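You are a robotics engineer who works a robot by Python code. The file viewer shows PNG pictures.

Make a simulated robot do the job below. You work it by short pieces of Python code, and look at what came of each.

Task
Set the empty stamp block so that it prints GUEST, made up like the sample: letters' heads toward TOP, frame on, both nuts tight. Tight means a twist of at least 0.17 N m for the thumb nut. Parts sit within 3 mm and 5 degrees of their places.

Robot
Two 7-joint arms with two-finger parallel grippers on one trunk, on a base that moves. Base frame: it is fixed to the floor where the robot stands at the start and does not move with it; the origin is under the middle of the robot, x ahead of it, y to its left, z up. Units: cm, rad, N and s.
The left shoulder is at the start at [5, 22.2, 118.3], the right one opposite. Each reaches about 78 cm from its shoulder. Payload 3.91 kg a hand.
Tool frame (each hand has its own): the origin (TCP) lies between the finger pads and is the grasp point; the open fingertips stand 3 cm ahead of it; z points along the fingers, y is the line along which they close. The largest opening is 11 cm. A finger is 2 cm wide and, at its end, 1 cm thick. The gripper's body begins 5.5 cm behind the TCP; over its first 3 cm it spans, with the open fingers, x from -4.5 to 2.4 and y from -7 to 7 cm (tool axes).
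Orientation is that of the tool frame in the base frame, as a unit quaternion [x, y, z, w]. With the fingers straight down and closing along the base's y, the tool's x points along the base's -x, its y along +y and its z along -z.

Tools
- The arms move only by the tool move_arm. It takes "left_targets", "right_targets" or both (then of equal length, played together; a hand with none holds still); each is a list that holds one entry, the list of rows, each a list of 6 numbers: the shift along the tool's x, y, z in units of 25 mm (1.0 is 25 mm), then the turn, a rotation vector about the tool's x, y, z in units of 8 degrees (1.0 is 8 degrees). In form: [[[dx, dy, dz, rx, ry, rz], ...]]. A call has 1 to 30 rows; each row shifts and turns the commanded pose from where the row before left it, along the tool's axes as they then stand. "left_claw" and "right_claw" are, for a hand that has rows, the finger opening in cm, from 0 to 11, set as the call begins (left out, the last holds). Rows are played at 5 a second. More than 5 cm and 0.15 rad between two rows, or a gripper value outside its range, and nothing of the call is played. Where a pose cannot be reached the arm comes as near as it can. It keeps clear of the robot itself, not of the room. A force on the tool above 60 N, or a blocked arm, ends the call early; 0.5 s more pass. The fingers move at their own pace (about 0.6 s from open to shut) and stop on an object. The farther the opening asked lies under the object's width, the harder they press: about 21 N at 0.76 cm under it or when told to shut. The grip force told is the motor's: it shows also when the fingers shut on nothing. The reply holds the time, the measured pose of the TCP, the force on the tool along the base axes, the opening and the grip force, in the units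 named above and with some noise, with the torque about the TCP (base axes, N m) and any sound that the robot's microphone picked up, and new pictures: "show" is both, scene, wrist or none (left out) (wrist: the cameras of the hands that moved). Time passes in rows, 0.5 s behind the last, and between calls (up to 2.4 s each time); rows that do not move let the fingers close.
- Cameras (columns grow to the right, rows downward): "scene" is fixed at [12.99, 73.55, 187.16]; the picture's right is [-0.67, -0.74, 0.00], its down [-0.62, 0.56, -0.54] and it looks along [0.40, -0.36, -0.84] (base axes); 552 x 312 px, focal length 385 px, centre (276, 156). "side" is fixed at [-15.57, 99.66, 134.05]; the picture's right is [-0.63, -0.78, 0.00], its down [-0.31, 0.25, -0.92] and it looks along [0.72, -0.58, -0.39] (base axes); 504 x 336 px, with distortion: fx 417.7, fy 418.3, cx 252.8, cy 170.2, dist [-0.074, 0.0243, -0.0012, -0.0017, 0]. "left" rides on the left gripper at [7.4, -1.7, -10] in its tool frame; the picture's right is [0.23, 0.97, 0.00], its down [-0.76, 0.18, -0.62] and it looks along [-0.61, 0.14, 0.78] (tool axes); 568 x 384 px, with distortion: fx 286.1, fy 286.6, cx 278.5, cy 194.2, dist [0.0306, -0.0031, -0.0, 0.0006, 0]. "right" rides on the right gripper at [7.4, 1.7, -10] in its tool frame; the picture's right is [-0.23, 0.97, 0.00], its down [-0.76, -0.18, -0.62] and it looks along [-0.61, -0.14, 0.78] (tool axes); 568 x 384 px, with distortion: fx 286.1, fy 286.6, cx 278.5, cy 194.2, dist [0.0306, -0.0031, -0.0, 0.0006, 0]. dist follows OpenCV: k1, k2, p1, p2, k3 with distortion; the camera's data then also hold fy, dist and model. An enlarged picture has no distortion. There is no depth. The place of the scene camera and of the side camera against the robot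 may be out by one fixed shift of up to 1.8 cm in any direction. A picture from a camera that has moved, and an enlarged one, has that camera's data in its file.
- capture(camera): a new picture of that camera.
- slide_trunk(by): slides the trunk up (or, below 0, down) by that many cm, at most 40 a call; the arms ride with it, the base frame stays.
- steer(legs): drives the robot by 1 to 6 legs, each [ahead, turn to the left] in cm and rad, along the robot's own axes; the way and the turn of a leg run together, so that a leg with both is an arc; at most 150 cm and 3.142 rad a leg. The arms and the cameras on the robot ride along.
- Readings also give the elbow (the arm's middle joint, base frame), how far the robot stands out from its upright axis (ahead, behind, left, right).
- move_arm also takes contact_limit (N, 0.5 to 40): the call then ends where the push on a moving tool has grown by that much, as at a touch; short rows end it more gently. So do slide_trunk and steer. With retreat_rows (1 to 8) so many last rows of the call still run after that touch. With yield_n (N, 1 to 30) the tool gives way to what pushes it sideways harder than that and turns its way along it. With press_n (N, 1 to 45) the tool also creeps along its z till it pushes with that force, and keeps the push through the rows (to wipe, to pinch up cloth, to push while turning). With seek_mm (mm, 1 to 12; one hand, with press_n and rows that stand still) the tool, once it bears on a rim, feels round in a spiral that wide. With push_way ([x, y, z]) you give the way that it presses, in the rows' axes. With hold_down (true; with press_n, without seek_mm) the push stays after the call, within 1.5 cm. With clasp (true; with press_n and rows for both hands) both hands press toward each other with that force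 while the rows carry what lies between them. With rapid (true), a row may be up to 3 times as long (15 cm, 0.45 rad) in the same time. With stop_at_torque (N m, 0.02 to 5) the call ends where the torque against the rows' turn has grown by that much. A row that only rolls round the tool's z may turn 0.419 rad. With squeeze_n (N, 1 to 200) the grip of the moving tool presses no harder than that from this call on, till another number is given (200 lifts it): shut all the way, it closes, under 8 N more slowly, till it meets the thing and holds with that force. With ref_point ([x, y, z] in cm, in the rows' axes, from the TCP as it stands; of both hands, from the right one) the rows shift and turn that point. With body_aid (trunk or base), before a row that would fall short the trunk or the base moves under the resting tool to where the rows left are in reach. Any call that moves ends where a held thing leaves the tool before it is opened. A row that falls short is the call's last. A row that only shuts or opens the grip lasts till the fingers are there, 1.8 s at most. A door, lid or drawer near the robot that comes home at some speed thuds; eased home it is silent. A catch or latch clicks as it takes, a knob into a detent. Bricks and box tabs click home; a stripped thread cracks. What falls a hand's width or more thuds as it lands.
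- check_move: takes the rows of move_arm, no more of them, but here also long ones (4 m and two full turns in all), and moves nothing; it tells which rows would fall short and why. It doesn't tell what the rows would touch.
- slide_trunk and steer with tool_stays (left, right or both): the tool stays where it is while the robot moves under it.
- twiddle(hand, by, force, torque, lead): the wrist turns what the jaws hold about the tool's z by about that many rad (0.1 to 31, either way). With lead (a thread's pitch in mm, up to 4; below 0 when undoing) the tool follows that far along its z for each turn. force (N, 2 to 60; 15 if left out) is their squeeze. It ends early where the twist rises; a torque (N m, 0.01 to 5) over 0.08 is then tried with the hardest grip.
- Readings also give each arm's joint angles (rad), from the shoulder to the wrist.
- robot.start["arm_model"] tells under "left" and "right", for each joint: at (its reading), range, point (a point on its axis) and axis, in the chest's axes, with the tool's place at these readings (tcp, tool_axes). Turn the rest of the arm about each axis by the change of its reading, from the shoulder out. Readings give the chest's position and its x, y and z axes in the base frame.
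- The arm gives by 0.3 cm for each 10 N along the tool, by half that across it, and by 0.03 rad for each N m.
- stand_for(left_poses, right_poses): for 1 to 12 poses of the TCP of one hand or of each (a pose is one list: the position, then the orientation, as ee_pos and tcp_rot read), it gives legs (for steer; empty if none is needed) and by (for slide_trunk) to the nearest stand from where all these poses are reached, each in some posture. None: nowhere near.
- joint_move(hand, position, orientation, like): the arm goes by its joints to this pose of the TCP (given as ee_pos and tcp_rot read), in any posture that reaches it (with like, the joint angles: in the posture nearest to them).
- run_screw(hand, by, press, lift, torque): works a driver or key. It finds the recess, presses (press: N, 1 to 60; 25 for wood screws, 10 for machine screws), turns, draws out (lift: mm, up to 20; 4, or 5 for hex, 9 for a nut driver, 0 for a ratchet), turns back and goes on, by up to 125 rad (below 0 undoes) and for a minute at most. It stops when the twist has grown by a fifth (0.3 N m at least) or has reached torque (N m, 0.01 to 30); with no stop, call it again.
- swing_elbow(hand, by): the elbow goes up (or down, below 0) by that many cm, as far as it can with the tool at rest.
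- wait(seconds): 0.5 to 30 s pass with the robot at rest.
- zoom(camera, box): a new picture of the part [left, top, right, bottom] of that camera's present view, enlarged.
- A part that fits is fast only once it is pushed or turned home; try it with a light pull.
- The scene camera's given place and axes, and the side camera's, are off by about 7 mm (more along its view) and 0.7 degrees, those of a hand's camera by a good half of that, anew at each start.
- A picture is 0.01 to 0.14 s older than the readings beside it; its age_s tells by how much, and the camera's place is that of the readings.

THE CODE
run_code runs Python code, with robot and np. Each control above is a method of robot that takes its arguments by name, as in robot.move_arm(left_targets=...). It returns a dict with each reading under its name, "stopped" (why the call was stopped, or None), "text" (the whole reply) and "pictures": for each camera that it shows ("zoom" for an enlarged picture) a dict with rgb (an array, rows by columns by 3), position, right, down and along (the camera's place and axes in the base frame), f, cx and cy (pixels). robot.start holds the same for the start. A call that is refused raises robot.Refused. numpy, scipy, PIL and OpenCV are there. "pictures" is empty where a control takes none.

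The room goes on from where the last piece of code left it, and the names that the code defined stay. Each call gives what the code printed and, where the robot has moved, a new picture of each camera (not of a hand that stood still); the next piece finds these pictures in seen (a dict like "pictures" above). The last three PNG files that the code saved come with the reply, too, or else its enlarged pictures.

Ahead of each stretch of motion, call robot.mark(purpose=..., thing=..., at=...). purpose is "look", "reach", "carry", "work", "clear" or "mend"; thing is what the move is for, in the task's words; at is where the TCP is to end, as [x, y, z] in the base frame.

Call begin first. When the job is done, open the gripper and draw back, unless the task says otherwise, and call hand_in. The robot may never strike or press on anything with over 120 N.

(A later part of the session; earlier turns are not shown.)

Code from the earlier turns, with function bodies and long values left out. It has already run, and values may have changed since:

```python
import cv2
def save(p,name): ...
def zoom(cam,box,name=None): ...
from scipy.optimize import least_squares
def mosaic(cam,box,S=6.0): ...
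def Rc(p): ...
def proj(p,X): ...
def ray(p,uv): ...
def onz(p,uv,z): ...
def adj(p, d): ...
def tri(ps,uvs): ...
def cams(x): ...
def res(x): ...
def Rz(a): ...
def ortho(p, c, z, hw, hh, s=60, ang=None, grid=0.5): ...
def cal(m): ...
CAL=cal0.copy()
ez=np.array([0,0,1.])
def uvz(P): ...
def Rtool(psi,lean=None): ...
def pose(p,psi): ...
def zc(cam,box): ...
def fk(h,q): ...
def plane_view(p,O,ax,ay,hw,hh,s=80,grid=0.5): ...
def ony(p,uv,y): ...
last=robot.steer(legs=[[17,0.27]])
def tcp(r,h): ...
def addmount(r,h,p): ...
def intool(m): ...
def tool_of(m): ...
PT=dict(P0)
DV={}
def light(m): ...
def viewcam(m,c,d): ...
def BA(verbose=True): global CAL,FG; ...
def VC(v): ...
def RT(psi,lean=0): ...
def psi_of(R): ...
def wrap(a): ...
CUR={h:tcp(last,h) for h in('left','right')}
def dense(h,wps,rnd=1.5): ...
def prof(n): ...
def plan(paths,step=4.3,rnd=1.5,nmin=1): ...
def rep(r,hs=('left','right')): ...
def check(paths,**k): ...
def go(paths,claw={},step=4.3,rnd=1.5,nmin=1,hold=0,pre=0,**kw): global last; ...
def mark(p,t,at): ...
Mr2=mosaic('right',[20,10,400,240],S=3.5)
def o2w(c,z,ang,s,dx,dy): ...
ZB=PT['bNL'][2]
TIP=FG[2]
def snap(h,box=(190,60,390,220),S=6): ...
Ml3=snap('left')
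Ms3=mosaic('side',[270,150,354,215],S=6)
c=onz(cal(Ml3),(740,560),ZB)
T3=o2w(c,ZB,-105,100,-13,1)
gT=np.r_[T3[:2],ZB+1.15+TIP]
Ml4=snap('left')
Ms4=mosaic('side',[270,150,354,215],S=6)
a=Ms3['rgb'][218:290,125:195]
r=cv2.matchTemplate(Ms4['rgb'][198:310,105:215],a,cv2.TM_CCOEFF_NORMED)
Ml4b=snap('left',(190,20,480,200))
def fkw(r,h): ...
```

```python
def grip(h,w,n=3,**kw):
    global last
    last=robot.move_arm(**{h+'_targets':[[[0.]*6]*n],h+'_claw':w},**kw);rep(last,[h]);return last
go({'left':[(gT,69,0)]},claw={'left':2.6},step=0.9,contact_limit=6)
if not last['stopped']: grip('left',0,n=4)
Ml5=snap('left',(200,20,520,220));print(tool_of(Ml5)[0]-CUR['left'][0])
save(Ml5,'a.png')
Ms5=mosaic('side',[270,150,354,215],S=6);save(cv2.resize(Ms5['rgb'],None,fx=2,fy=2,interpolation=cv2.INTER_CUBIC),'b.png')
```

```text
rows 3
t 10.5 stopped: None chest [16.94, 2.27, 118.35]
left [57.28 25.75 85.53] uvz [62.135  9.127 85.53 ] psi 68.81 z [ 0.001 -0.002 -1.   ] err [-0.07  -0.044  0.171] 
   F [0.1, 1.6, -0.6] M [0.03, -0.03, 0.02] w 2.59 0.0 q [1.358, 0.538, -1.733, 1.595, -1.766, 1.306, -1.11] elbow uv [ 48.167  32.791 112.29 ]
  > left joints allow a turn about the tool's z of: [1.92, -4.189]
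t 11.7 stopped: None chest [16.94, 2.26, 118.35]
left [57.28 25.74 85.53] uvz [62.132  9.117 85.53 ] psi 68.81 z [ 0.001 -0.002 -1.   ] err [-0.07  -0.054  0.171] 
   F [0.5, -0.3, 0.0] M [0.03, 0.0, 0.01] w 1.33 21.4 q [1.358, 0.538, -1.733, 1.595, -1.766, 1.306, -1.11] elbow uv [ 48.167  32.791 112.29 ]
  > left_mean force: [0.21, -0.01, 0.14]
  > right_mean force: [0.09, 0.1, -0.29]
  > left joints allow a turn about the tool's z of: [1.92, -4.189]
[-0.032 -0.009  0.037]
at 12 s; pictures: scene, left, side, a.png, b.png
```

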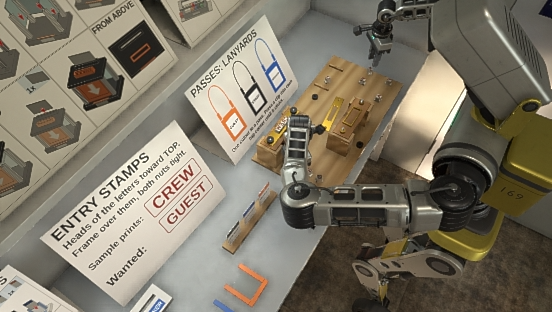

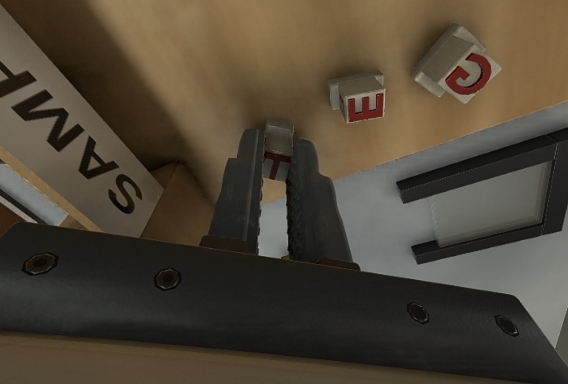

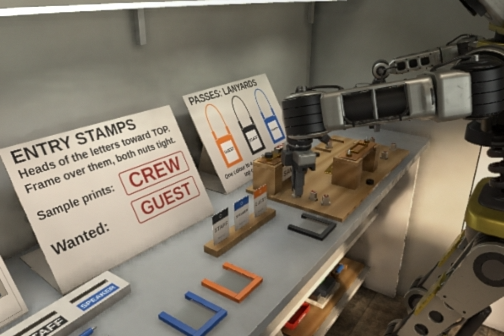

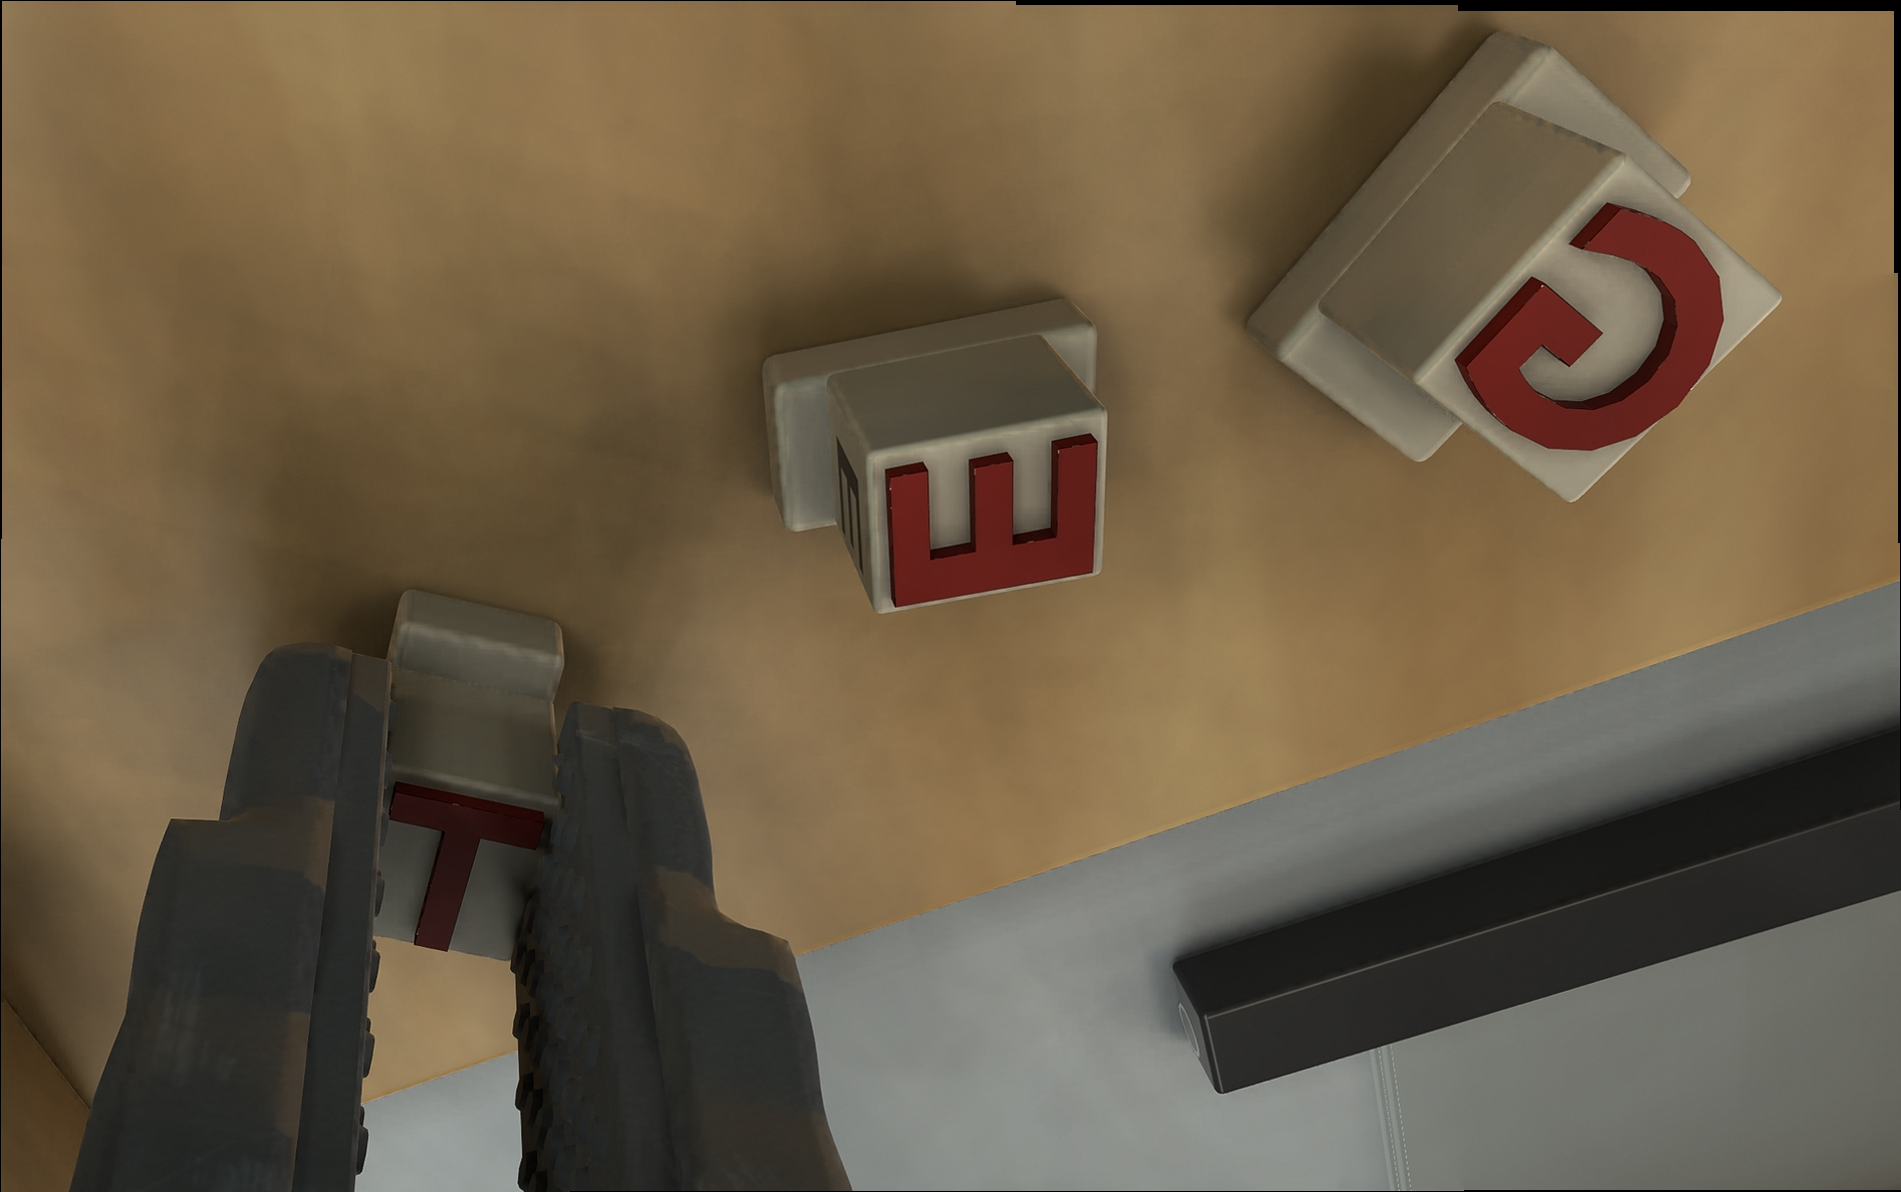

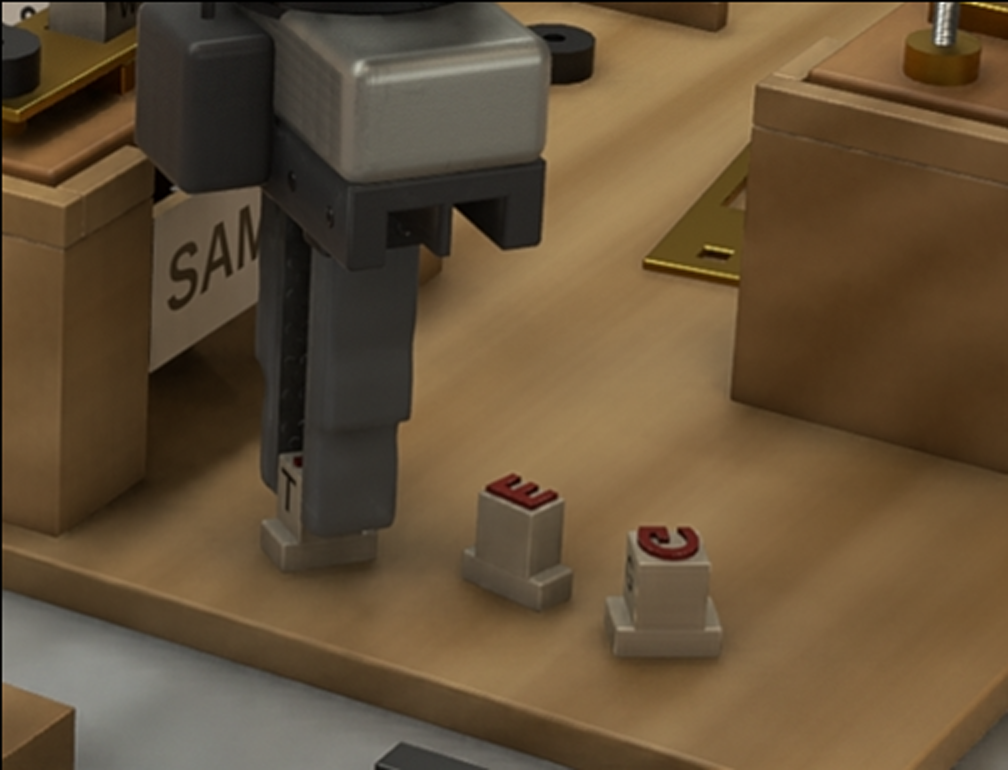

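```python
m=cal(Ml5);ZT=PT['T2c'][2]
save(np.vstack([np.hstack([ortho(m,c,z,1.6,1.6,s=150,ang=np.radians(a)) for c,a in((T3,-111),(PT['Ec'],-177),(PT['Gc'],-127))]) for z in(ZB,ZT)]),'a.png')
pc=(PT['postL']+PT['postR'])/2
save(np.vstack([ortho(VC(c),pc,90.85,8.2,2.2,s=100,ang=np.radians(16.0)) for c in('r','r1','l1')]),'b.png')
```

```text
at 12 s; pictures: a.png, b.png
```

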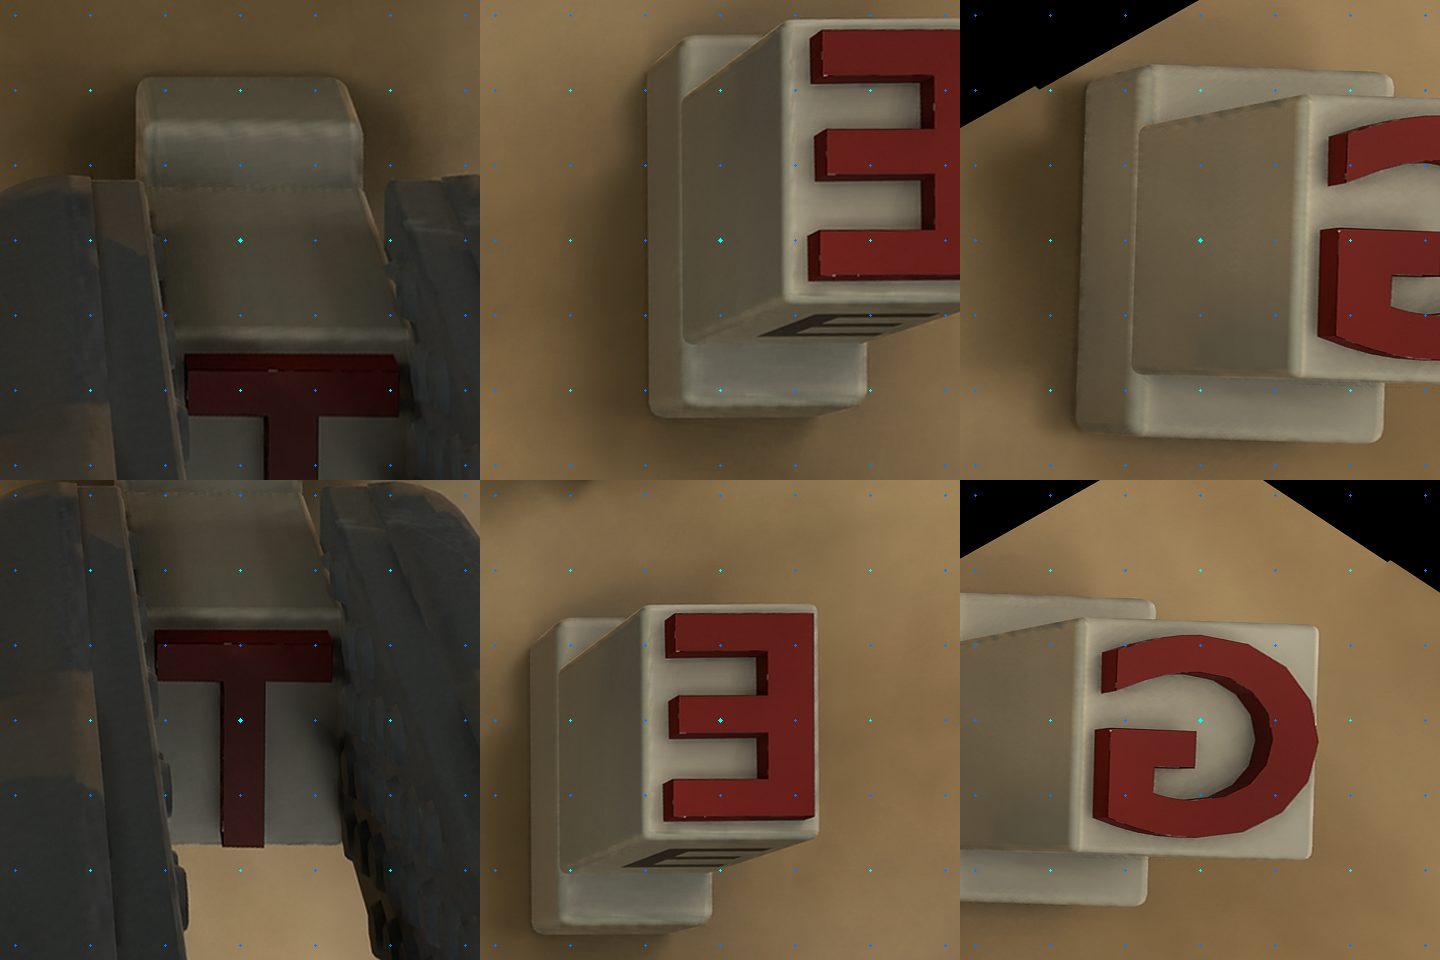

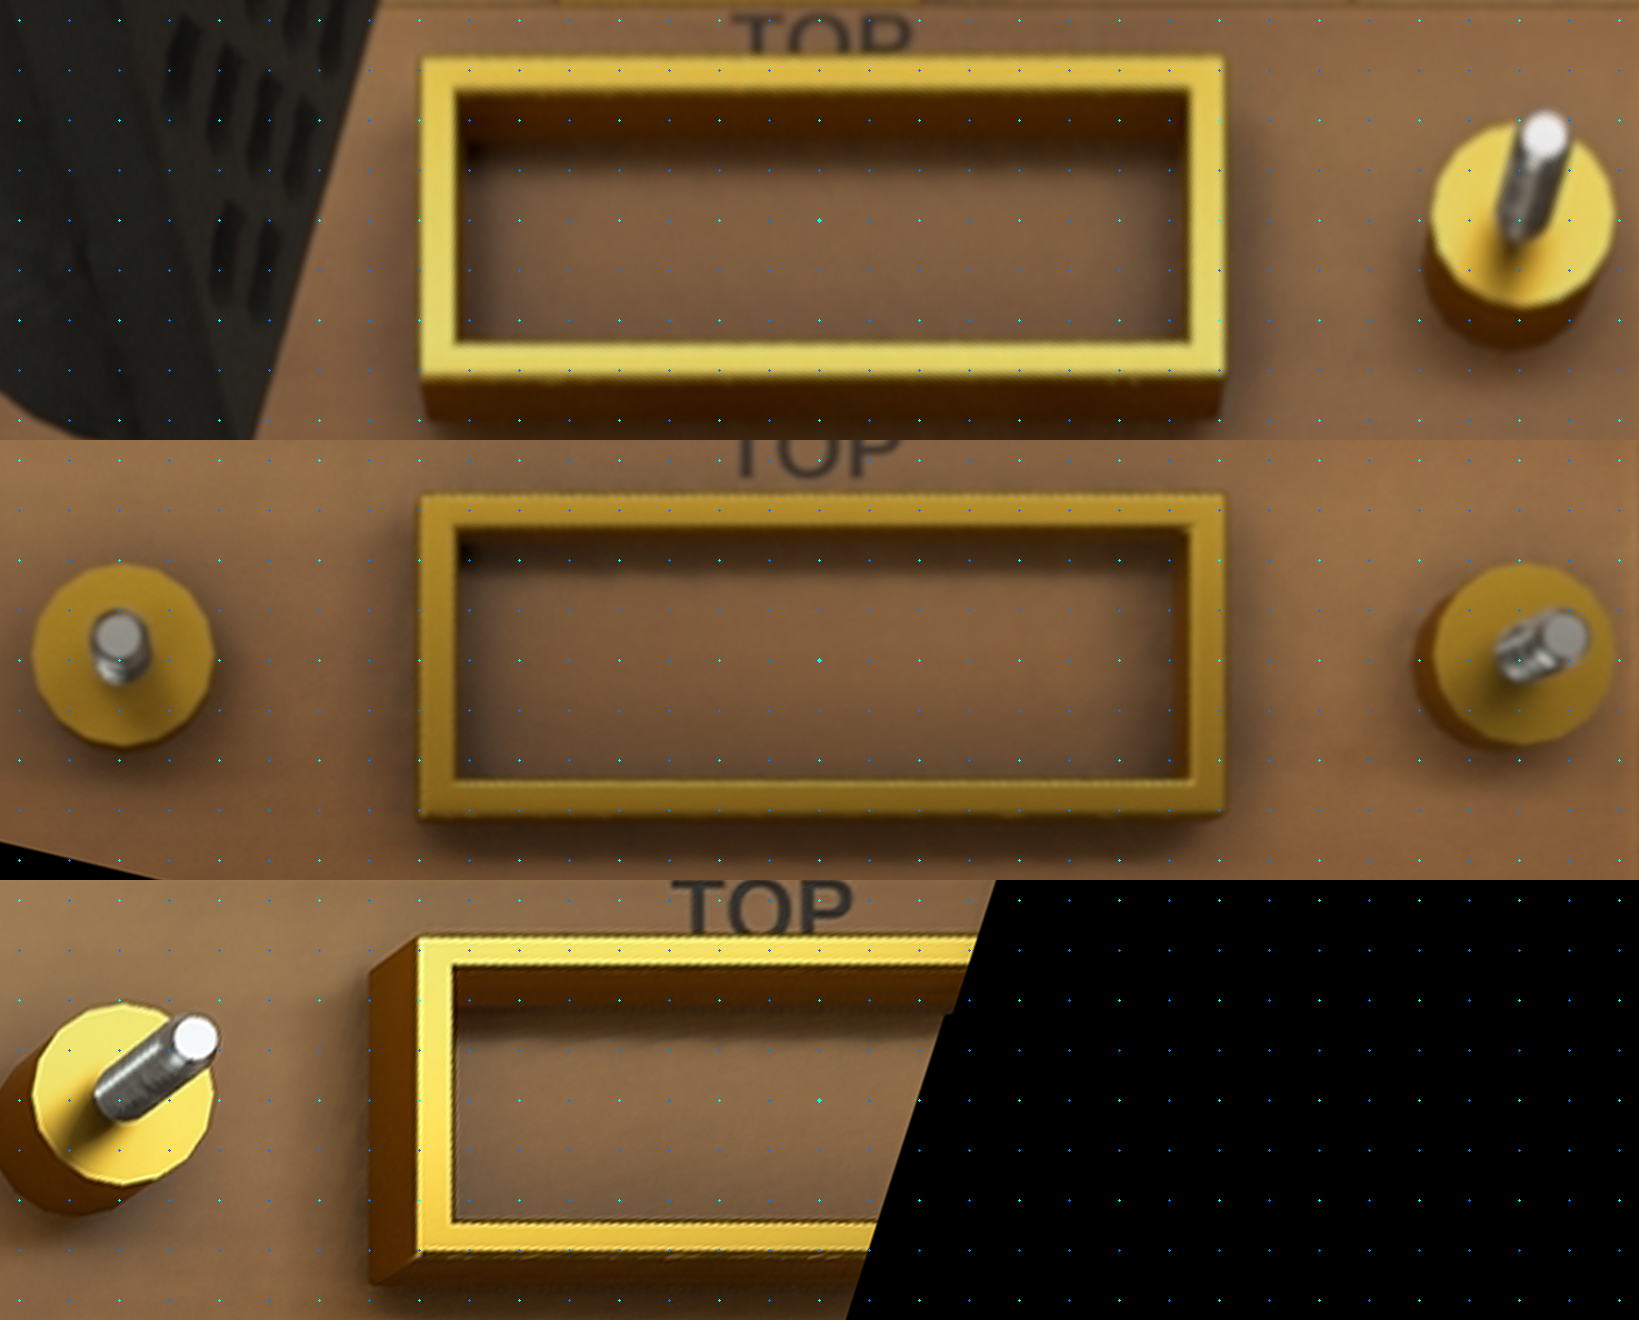

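```python
th=np.radians(16.0);eu=np.array([np.cos(th),np.sin(th),0]);ev=np.array([-np.sin(th),np.cos(th),0])
ZR=90.85
PC=np.r_[pc[:2],0]+0.05*eu-0.03*ev
def B_(u,v,z):return PC+u*eu+v*ev+z*ez
def inB(P):return uvz(np.asarray(P)-PC)
HB=gT[2]-ZB
tgt=B_(0.07,2.65,ZR+0.4+HB)
p={'left':[(gT+[0,0,4.5],69),(B_(4.5,16,97.6),135),(B_(0.07,2.65,97.8),196),(tgt,196)]}
check(p);print(inB(gT))
mark('carry','letter T',B_(0.07,2.97,ZR-0.8+HB))
go(p,hold=2)
Ml6=snap('left',(100,30,480,230),S=5);print(tool_of(Ml6)[0]-CUR['left'][0],psi_of(tool_of(Ml6)[1]))
save(ortho(cal(Ml6),PC,ZR,8.2,2.6,s=100),'a.png')
def side(name='b.png'):
    m=mosaic('side',[320,120,404,176],S=6);save(cv2.resize(m['rgb'],None,fx=3,fy=3,interpolation=cv2.INTER_CUBIC),name);return m
Ms6=side()
```

```text
{'left': 20} every row is in reach
[ 7.793 22.686 85.359]
rows 22
t 16.2 stopped: None chest [16.87, 2.26, 118.44]
left [55.41  4.23 95.38] uvz [ 54.429 -11.207  95.38 ] psi -164.37 z [ 0.004  0.003 -1.   ] err [-0.039 -0.175  0.082] 
   F [0.4, 0.1, -0.5] M [-0.01, 0.01, -0.02] w 1.33 20.9 q [1.492, 0.007, -1.618, 1.539, -1.651, 1.522, 1.539] elbow uv [ 52.001  17.546 116.   ]
  > left_mean force: [-0.01, -0.48, -0.35]
  > right_mean force: [-0.15, -0.17, -0.16]
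  > left joints allow a turn about the tool's z of: [4.538, -1.396]
[ 0.014 -0.028  0.071] -164.22087740661087
at 16 s; pictures: scene, left, side, a.png, b.png
```

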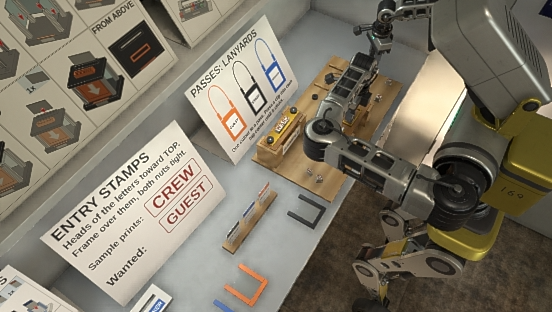

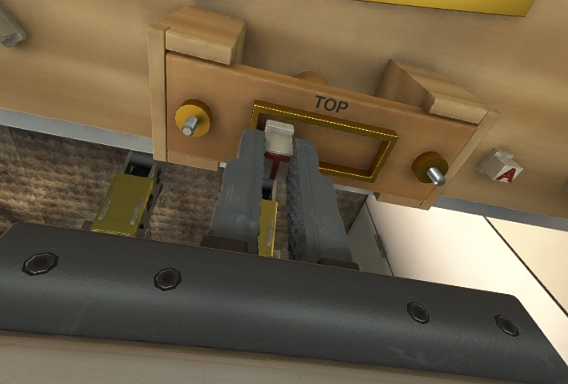

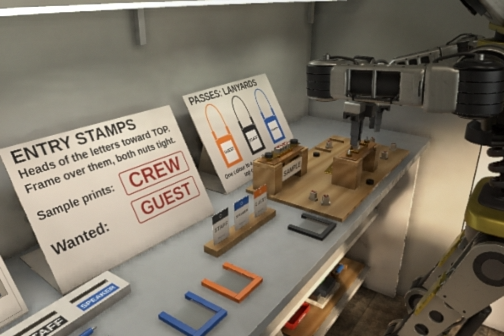

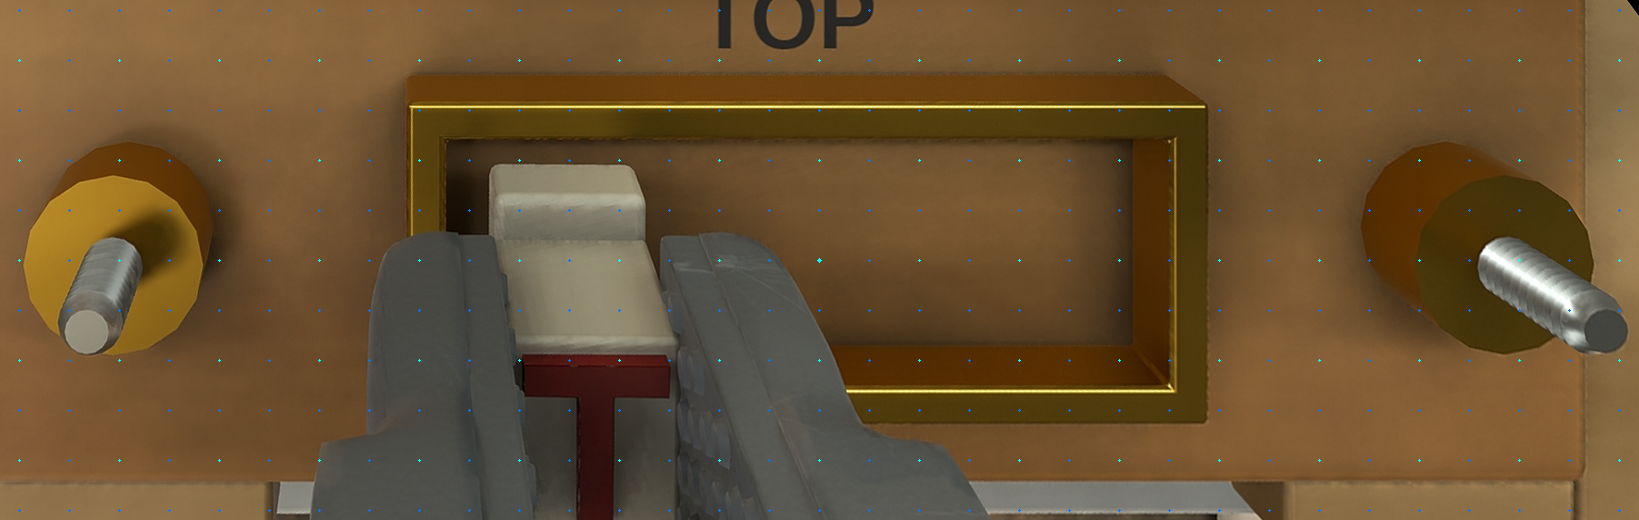

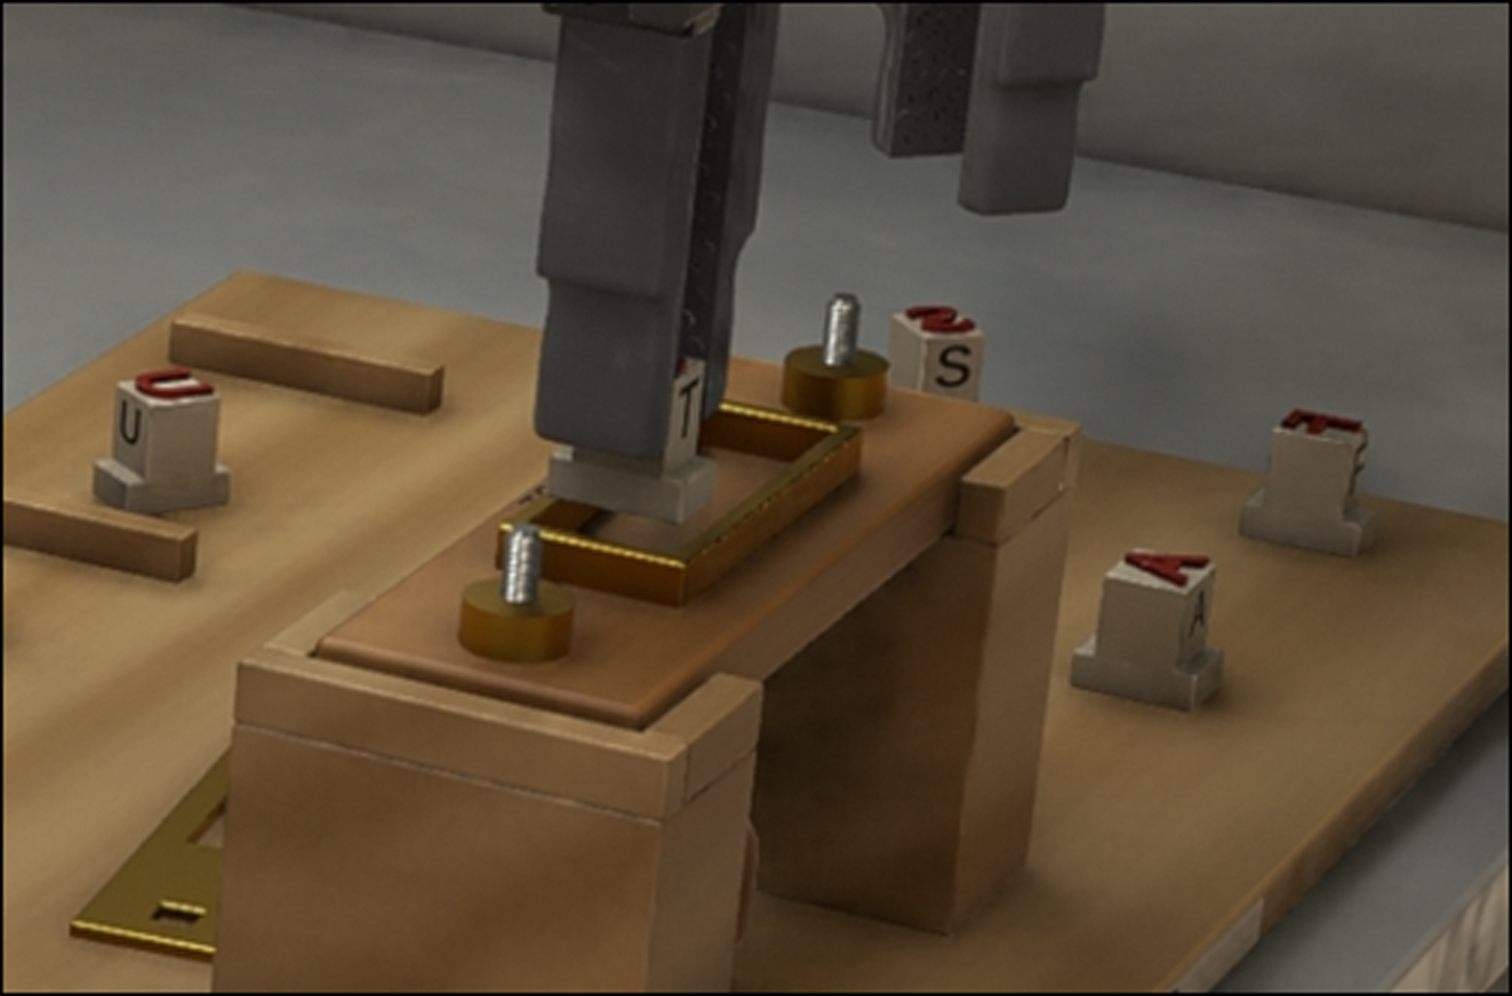

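```python
def fixview(m,pts,hw=8.2,hh=2.6,s=100,z=None):
    # pts: [(ortho pixel, block point)], corrects the camera by shift and yaw
    c=cal(m);z=ZR if z is None else z
    px=np.array([opx(m,p,hw,hh,s,z) for p,_ in pts]);X=np.array([B_(*b) for _,b in pts])
    f=lambda d:viewcam(m,CAL,np.r_[d[:3],0,0,d[3]])
    r=least_squares(lambda d:np.r_[(proj(f(d),X)-px).ravel(),d/[0.3,0.3,0.15,0.01]],np.zeros(4))
    print('fix',r.x,'res',r.fun[:-4].round(1));return f(r.x),r.x
def opx(m,p,hw=8.2,hh=2.6,s=100,z=None):return proj(cal(m),o2w(PC,ZR if z is None else z,16,s,p[0]-hw*s,p[1]-hh*s))
def fixside(m,pts):
    c=cal(m);d=np.mean([np.array(p)/3-1/3-proj(c,B_(*b)) for p,b in pts],0);c['cx']+=d[0];c['cy']+=d[1]
    print('side',d,[(np.array(p)/3-1/3-proj(c,B_(*b))).round(1).tolist() for p,b in pts]);return c
c6,d6=fixview(Ml6,[((113.5,265),(0,7,ZR)),((1505,264),(0,-7,ZR))])
SD=fixside(Ms6,[((499,524),(1.61,4.02,ZR)),((686,564),(-1.61,4.02,ZR)),((862,428),(-1.61,-4.02,ZR)),((525,528),(0,7,92.06)),((845,297),(0,-7,92.06))])
sp=lambda p:np.array(p)/3-1/3
X=tri([c6,SD],[opx(Ml6,(488,162)),sp((548,498))]);print(inB(X),proj(SD,X)*3+1)
for h_ in(0.4,0.5,0.6):print(h_,inB(onz(SD,sp((675,525)),ZR+h_)),inB(onz(SD,sp((548,498)),ZR+h_)),inB(onz(SD,sp((712,499)),ZR+h_)),inB(onz(c6,opx(Ml6,(488,162)),ZR+h_)),inB(onz(c6,opx(Ml6,(632,162)),ZR+h_)))
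```

```text
fix [ 0.11  -0.055  0.085 -0.001] res [-0.  -0.   0.1  0. ]
side [ 0.021 -1.126] [[0.1, -0.2], [0.6, -0.3], [-0.7, 0.2], [-0.1, 0.0], [0.0, 0.2]]
[ 1.141  3.235 91.168] [546.067 498.644]
0.4 [-1.156  3.391 91.25 ] [ 1.046  3.4   91.25 ] [-1.189  1.88  91.25 ] [ 1.209  3.256 91.25 ] [ 1.208  1.848 91.25 ]
0.5 [-1.25  3.65 91.35] [ 0.947  3.658 91.35 ] [-1.283  2.142 91.35 ] [ 1.253  3.262 91.35 ] [ 1.252  1.864 91.35 ]
0.6 [-1.343  3.908 91.45 ] [ 0.849  3.917 91.45 ] [-1.376  2.404 91.45 ] [ 1.297  3.268 91.45 ] [ 1.296  1.88  91.45 ]
at 16 s; pictures: none, as the robot has not moved
```

```python
t0_=CUR['left'][0].copy()
go({'left':[(t0_+0.01*eu+0.1*ev-0.75*ez,196.2),(t0_+0.01*eu+0.41*ev-1.13*ez,196.2)]},step=0.3,rnd=0.15,hold=2,contact_limit=4)
Ml7=snap('left',(100,30,480,230),S=5)
save(ortho(cal(Ml7),PC,ZR,8.2,2.6,s=100),'a.png');Ms7=side()
```

```text
rows 9
t 18.2 stopped: None chest [16.86, 2.27, 118.45]
left [55.26  4.82 94.37] uvz [ 54.448 -10.598  94.37 ] psi -163.90 z [ 0.002  0.002 -1.   ] err [-0.086  0.018  0.202] 
   F [-0.3, 0.4, 2.3] M [0.01, 0.0, 0.01] w 1.33 20.8 q [1.475, 0.019, -1.635, 1.548, -1.67, 1.503, 1.548] elbow uv [ 51.773  17.768 115.24 ]
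  > left_mean force: [0.36, -0.41, 1.71]
  > right_mean force: [0.36, 0.32, 0.06]
  > left joints allow a turn about the tool's z of: [4.538, -1.396]
at 18 s; pictures: scene, left, side, a.png, b.png
```

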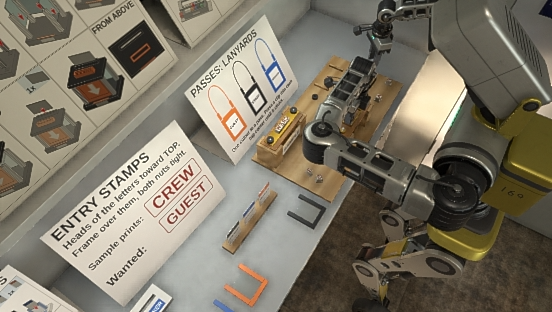

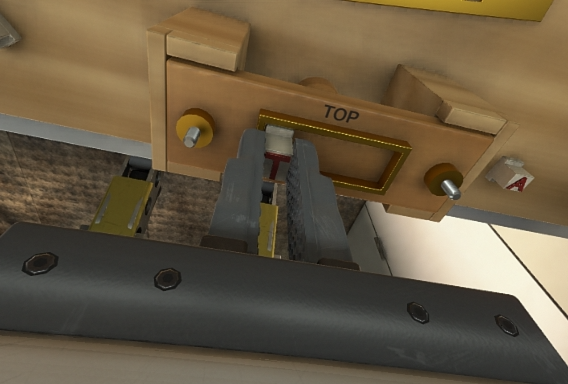

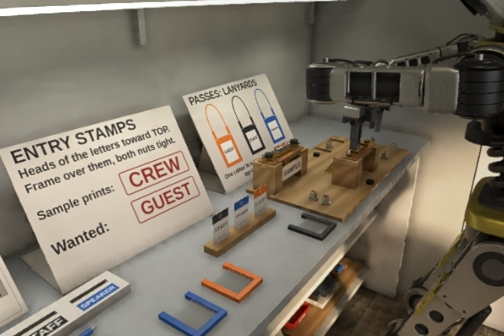

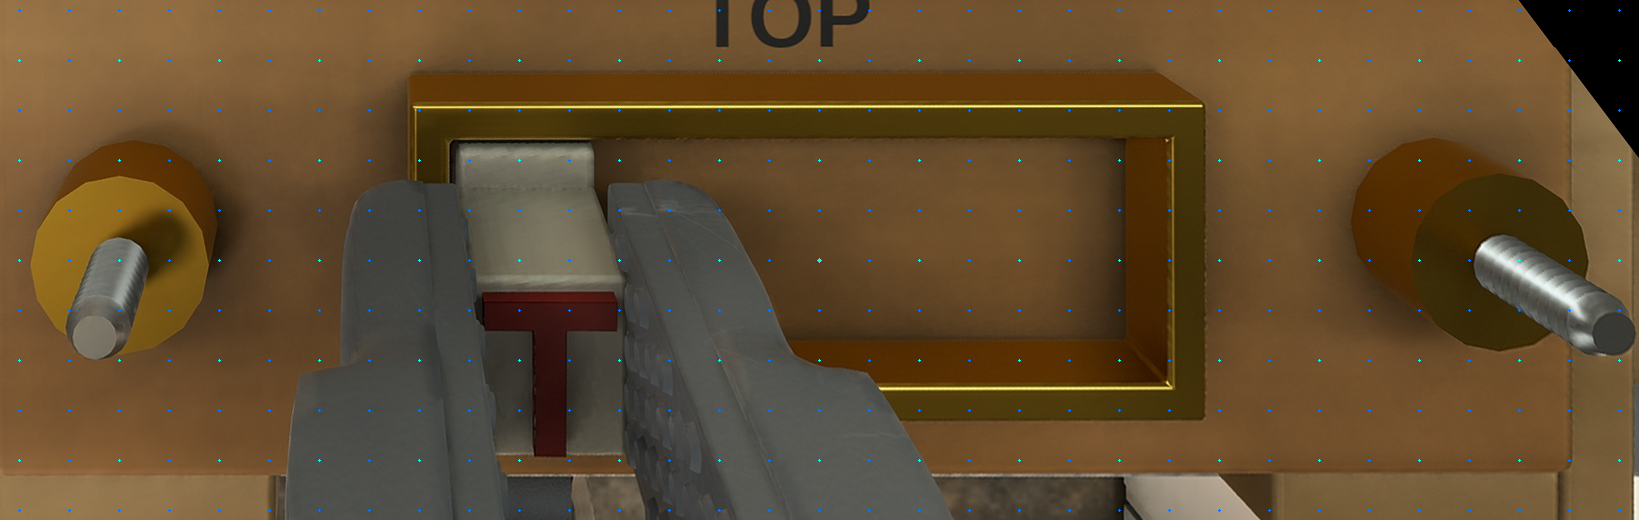

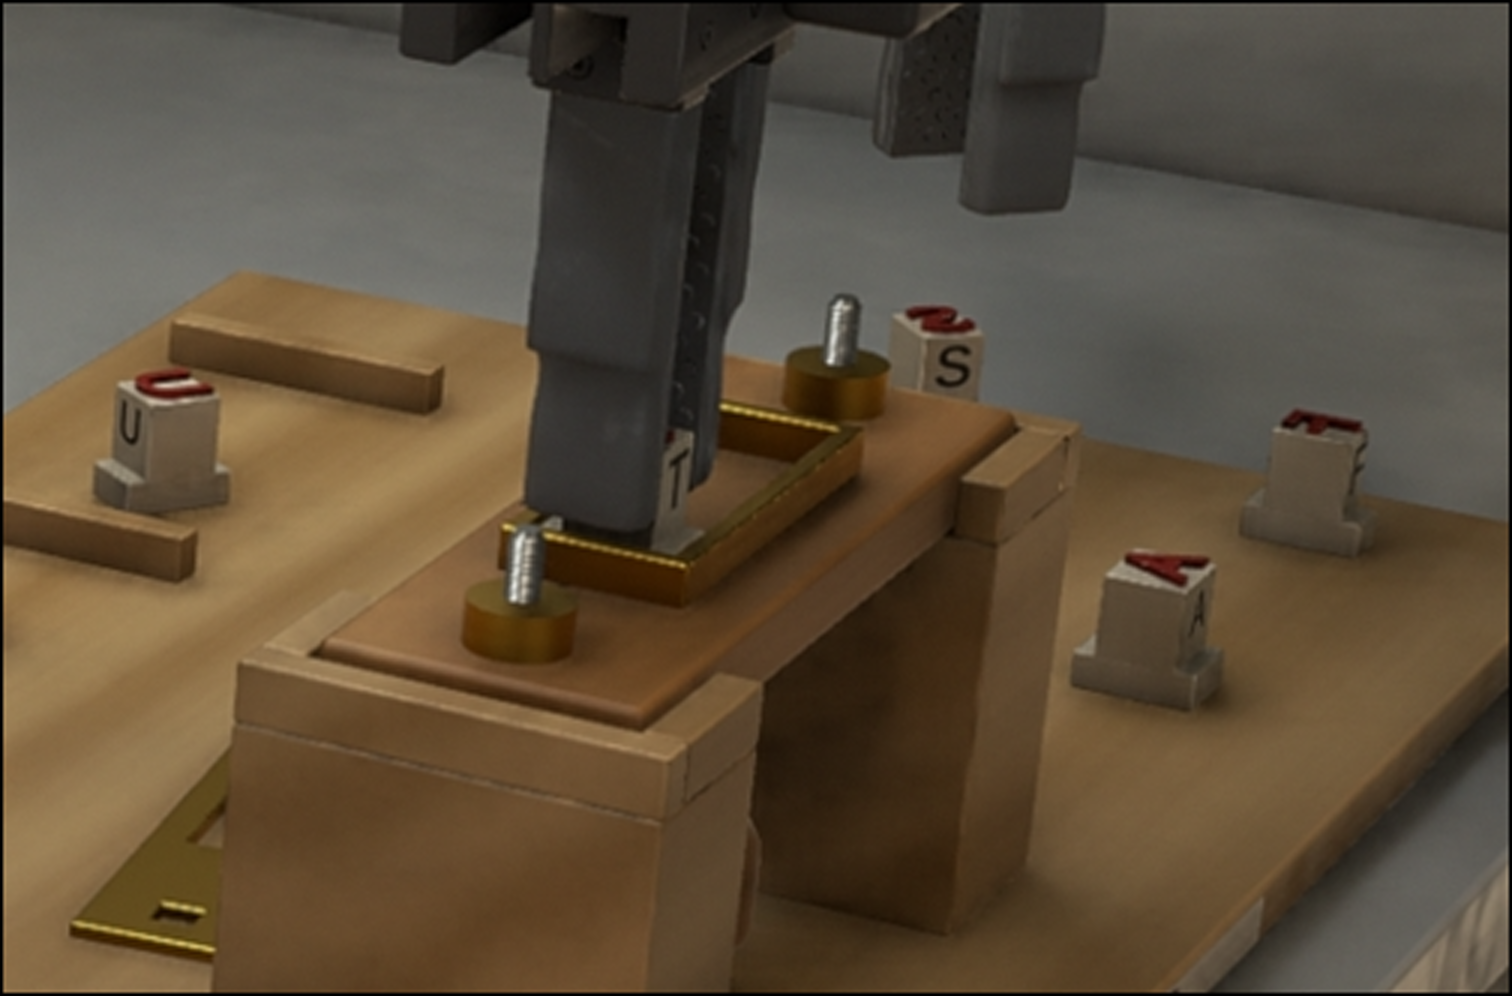

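```python
seatL=CUR['left'][0].copy()
gE=np.r_[PT['Ec'][:2],ZB+HB]-RT(93)@[0.5,0,0]
mark('clear','letter T',seatL+[0,0,3.6])
grip('left',2.5,n=2)
mark('reach','letter E',gE)
go({'left':[(seatL+[0,0,4.0],196.2),(B_(2,15,97.5),130),(gE+[0,0,6],93),(gE+[0,0,2.2],93)]},rnd=1.0)
t,R=tool_of(Mr2);CUR['right']=(t+DV['r2'][:3],CUR['right'][1])
Mr3=snap('right');print(tool_of(Mr3)[0]-CUR['right'][0],psi_of(tool_of(Mr3)[1]))
Ml8=snap('left');print(tool_of(Ml8)[0]-CUR['left'][0],psi_of(tool_of(Ml8)[1]))
save(np.hstack([ortho(cal(Mr3),PT['Sc'],ZT,2,2,s=100,ang=np.radians(-28)),ortho(cal(Ml8),PT['Ec'],ZT,2,2,s=100,ang=np.radians(-177))]),'a.png');Ms8=side()
```

```text
t 19.0 stopped: None chest [16.87, 2.26, 118.44]
left [55.25  4.81 94.35] uvz [ 54.436 -10.605  94.35 ] psi -163.90 z [ 0.002  0.002 -1.   ] err [-0.096  0.008  0.182] 
   F [-0.3, -0.8, 0.3] M [0.03, 0.05, 0.0] w 2.53 0.1 q [1.475, 0.019, -1.635, 1.55, -1.67, 1.503, 1.55] elbow uv [ 51.773  17.768 115.24 ]
  > left_mean force: [-0.15, 0.3, 0.59]
  > right_mean force: [-0.08, -0.21, -0.01]
  > left joints allow a turn about the tool's z of: [4.538, -1.396]
rows 17
t 22.9 stopped: None chest [16.87, 2.27, 118.44]
left [53.29 24.   87.52] uvz [57.841  8.382 87.52 ] psi 92.92 z [ 0.    -0.003 -1.   ] err [-0.041  0.046 -0.039] 
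   F [0.2, -0.4, -0.4] M [-0.01, -0.01, 0.01] w 2.53 0.0 q [1.377, 0.6, -1.726, 1.81, -1.792, 1.351, -0.543] elbow uv [ 47.438  34.647 113.18 ]
  > left joints allow a turn about the tool's z of: [2.443, -3.665]
[-0.109  0.051 -0.043] -118.15215727310607
[-0.035  0.064 -0.119] 92.90347906261448
at 23 s; pictures: scene, left, side, a.png, b.png
```

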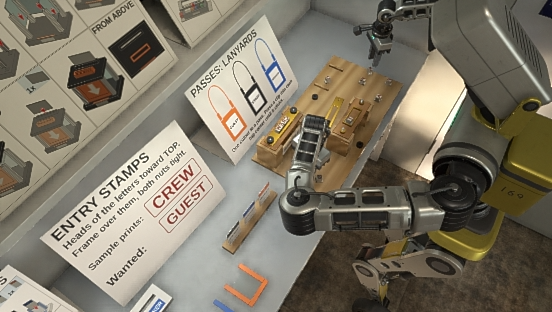

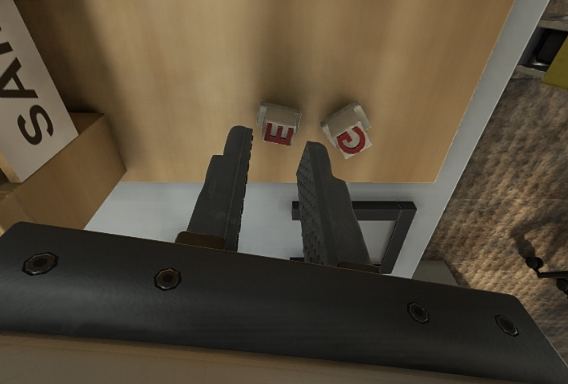

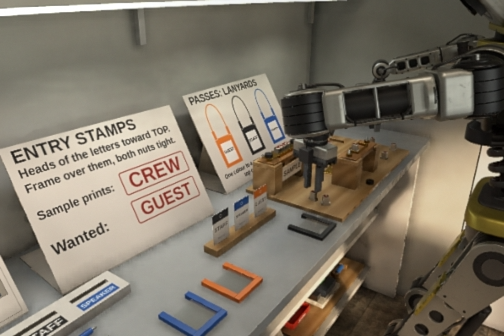

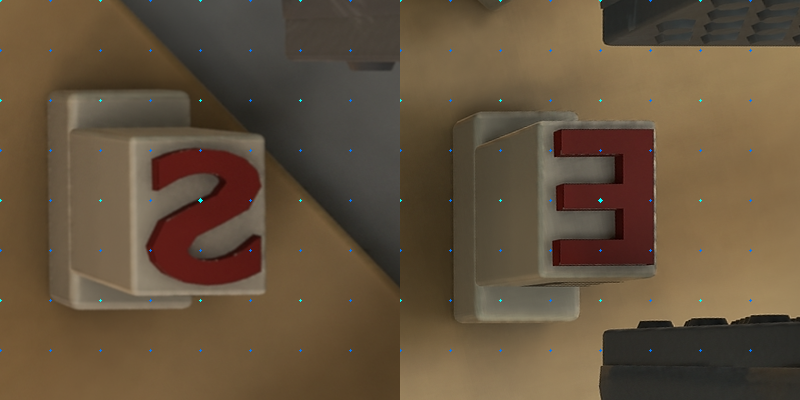

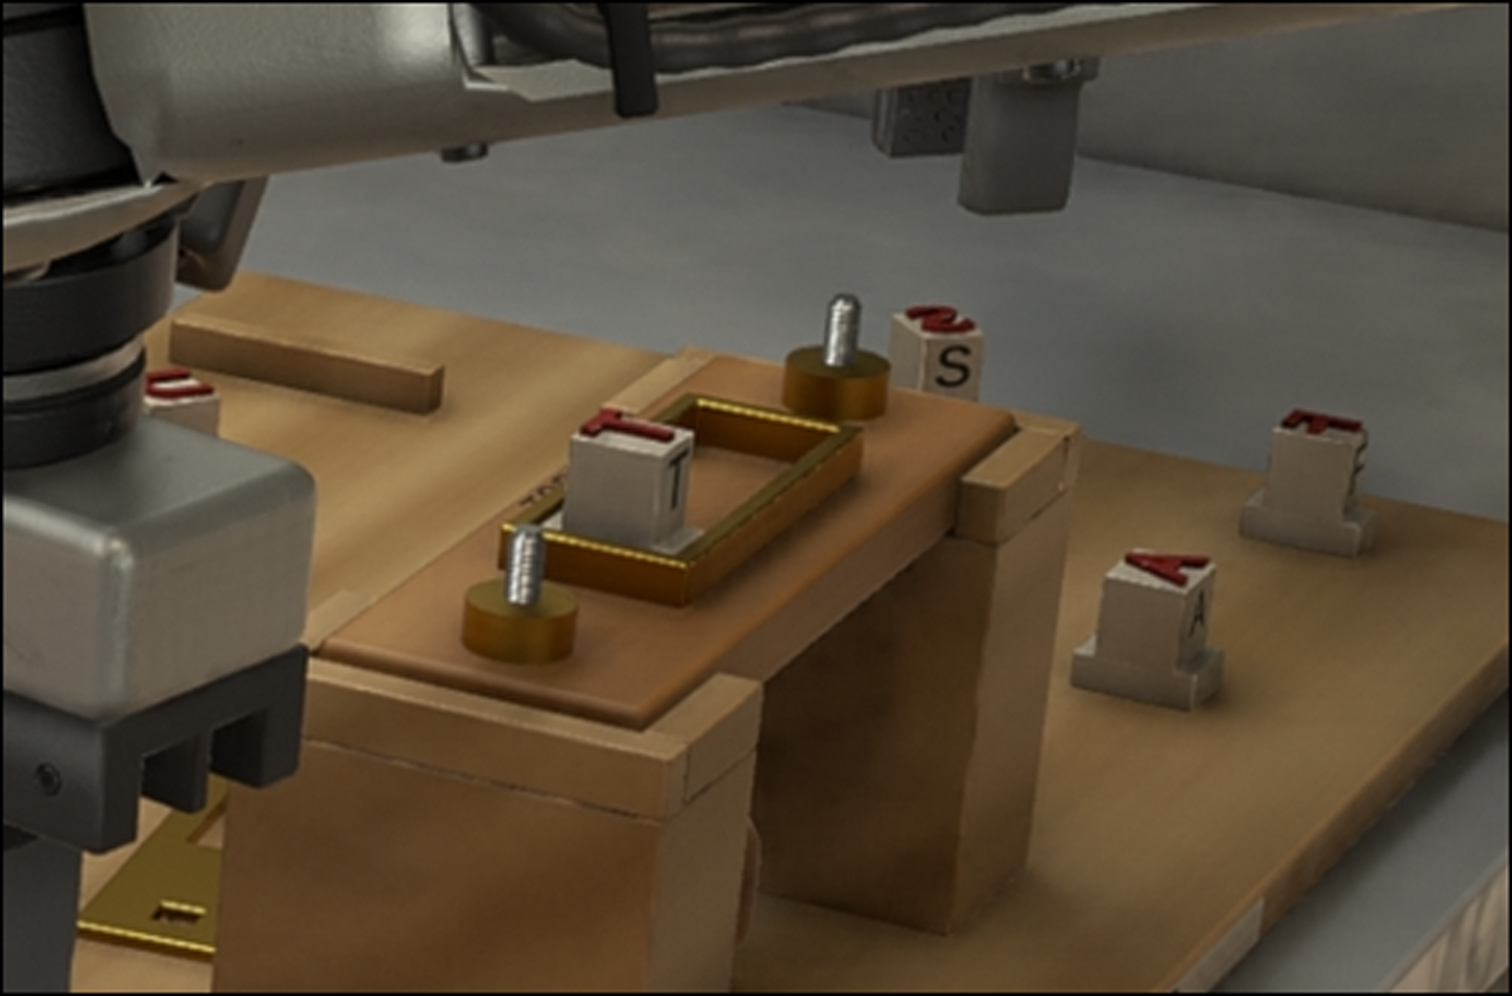

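```python
gS=np.r_[PT['Sc'][:2],ZB+HB]-RT(-118.3)@[0.43,0,0]
mark('reach','letter S',gS)
go({'right':[(gS+[0,0,2],-118.3),(gS,-118.3)]},claw={'right':2.6},step=1.2,rnd=0.5,contact_limit=6)
if not last['stopped']: grip('right',0,n=4)
Mr4=snap('right');print(tool_of(Mr4)[0]-CUR['right'][0])
def inhand(m,z,s=150):
    t,R=tool_of(m);return ortho(cal(m),t,z,1.8,1.8,s=s,ang=np.radians(psi_of(R)+180))
save(np.hstack([inhand(Mr4,ZB),inhand(Mr4,ZB+1.15),inhand(Mr4,ZT)]),'a.png')
```

```text
rows 6
t 25.1 stopped: None chest [16.88, 2.26, 118.44]
right [ 70.11 -26.44  85.15] uvz [ 60.106 -44.741  85.15 ] psi -118.41 z [ 0.001  0.003 -1.   ] err [-0.116  0.014 -0.209] 
   F [0.2, 0.0, -0.1] M [-0.01, -0.02, 0.0] w 2.61 0.0 q [1.389, 1.171, -1.801, 1.496, -1.614, 1.168, -0.468] elbow uv [ 34.31  -51.586 115.67 ]
  > right joints allow a turn about the tool's z of: [3.316, -2.443]
t 26.2 stopped: None chest [16.87, 2.26, 118.44]
right [ 70.11 -26.44  85.14] uvz [ 60.106 -44.741  85.14 ] psi -118.41 z [-0.001  0.002 -1.   ] err [-0.116  0.014 -0.219] 
   F [0.0, 0.0, -0.8] M [0.0, -0.03, 0.01] w 1.5 21.4 q [1.389, 1.171, -1.801, 1.496, -1.614, 1.168, -0.469] elbow uv [ 34.31  -51.586 115.67 ]
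  > left_mean force: [-0.17, 0.14, 0.25]
  > right_mean force: [0.03, 0.03, 0.2]
  > right joints allow a turn about the tool's z of: [3.316, -2.443]
[-0.05  -0.054 -0.013]
at 26 s; pictures: scene, right, side, a.png
```

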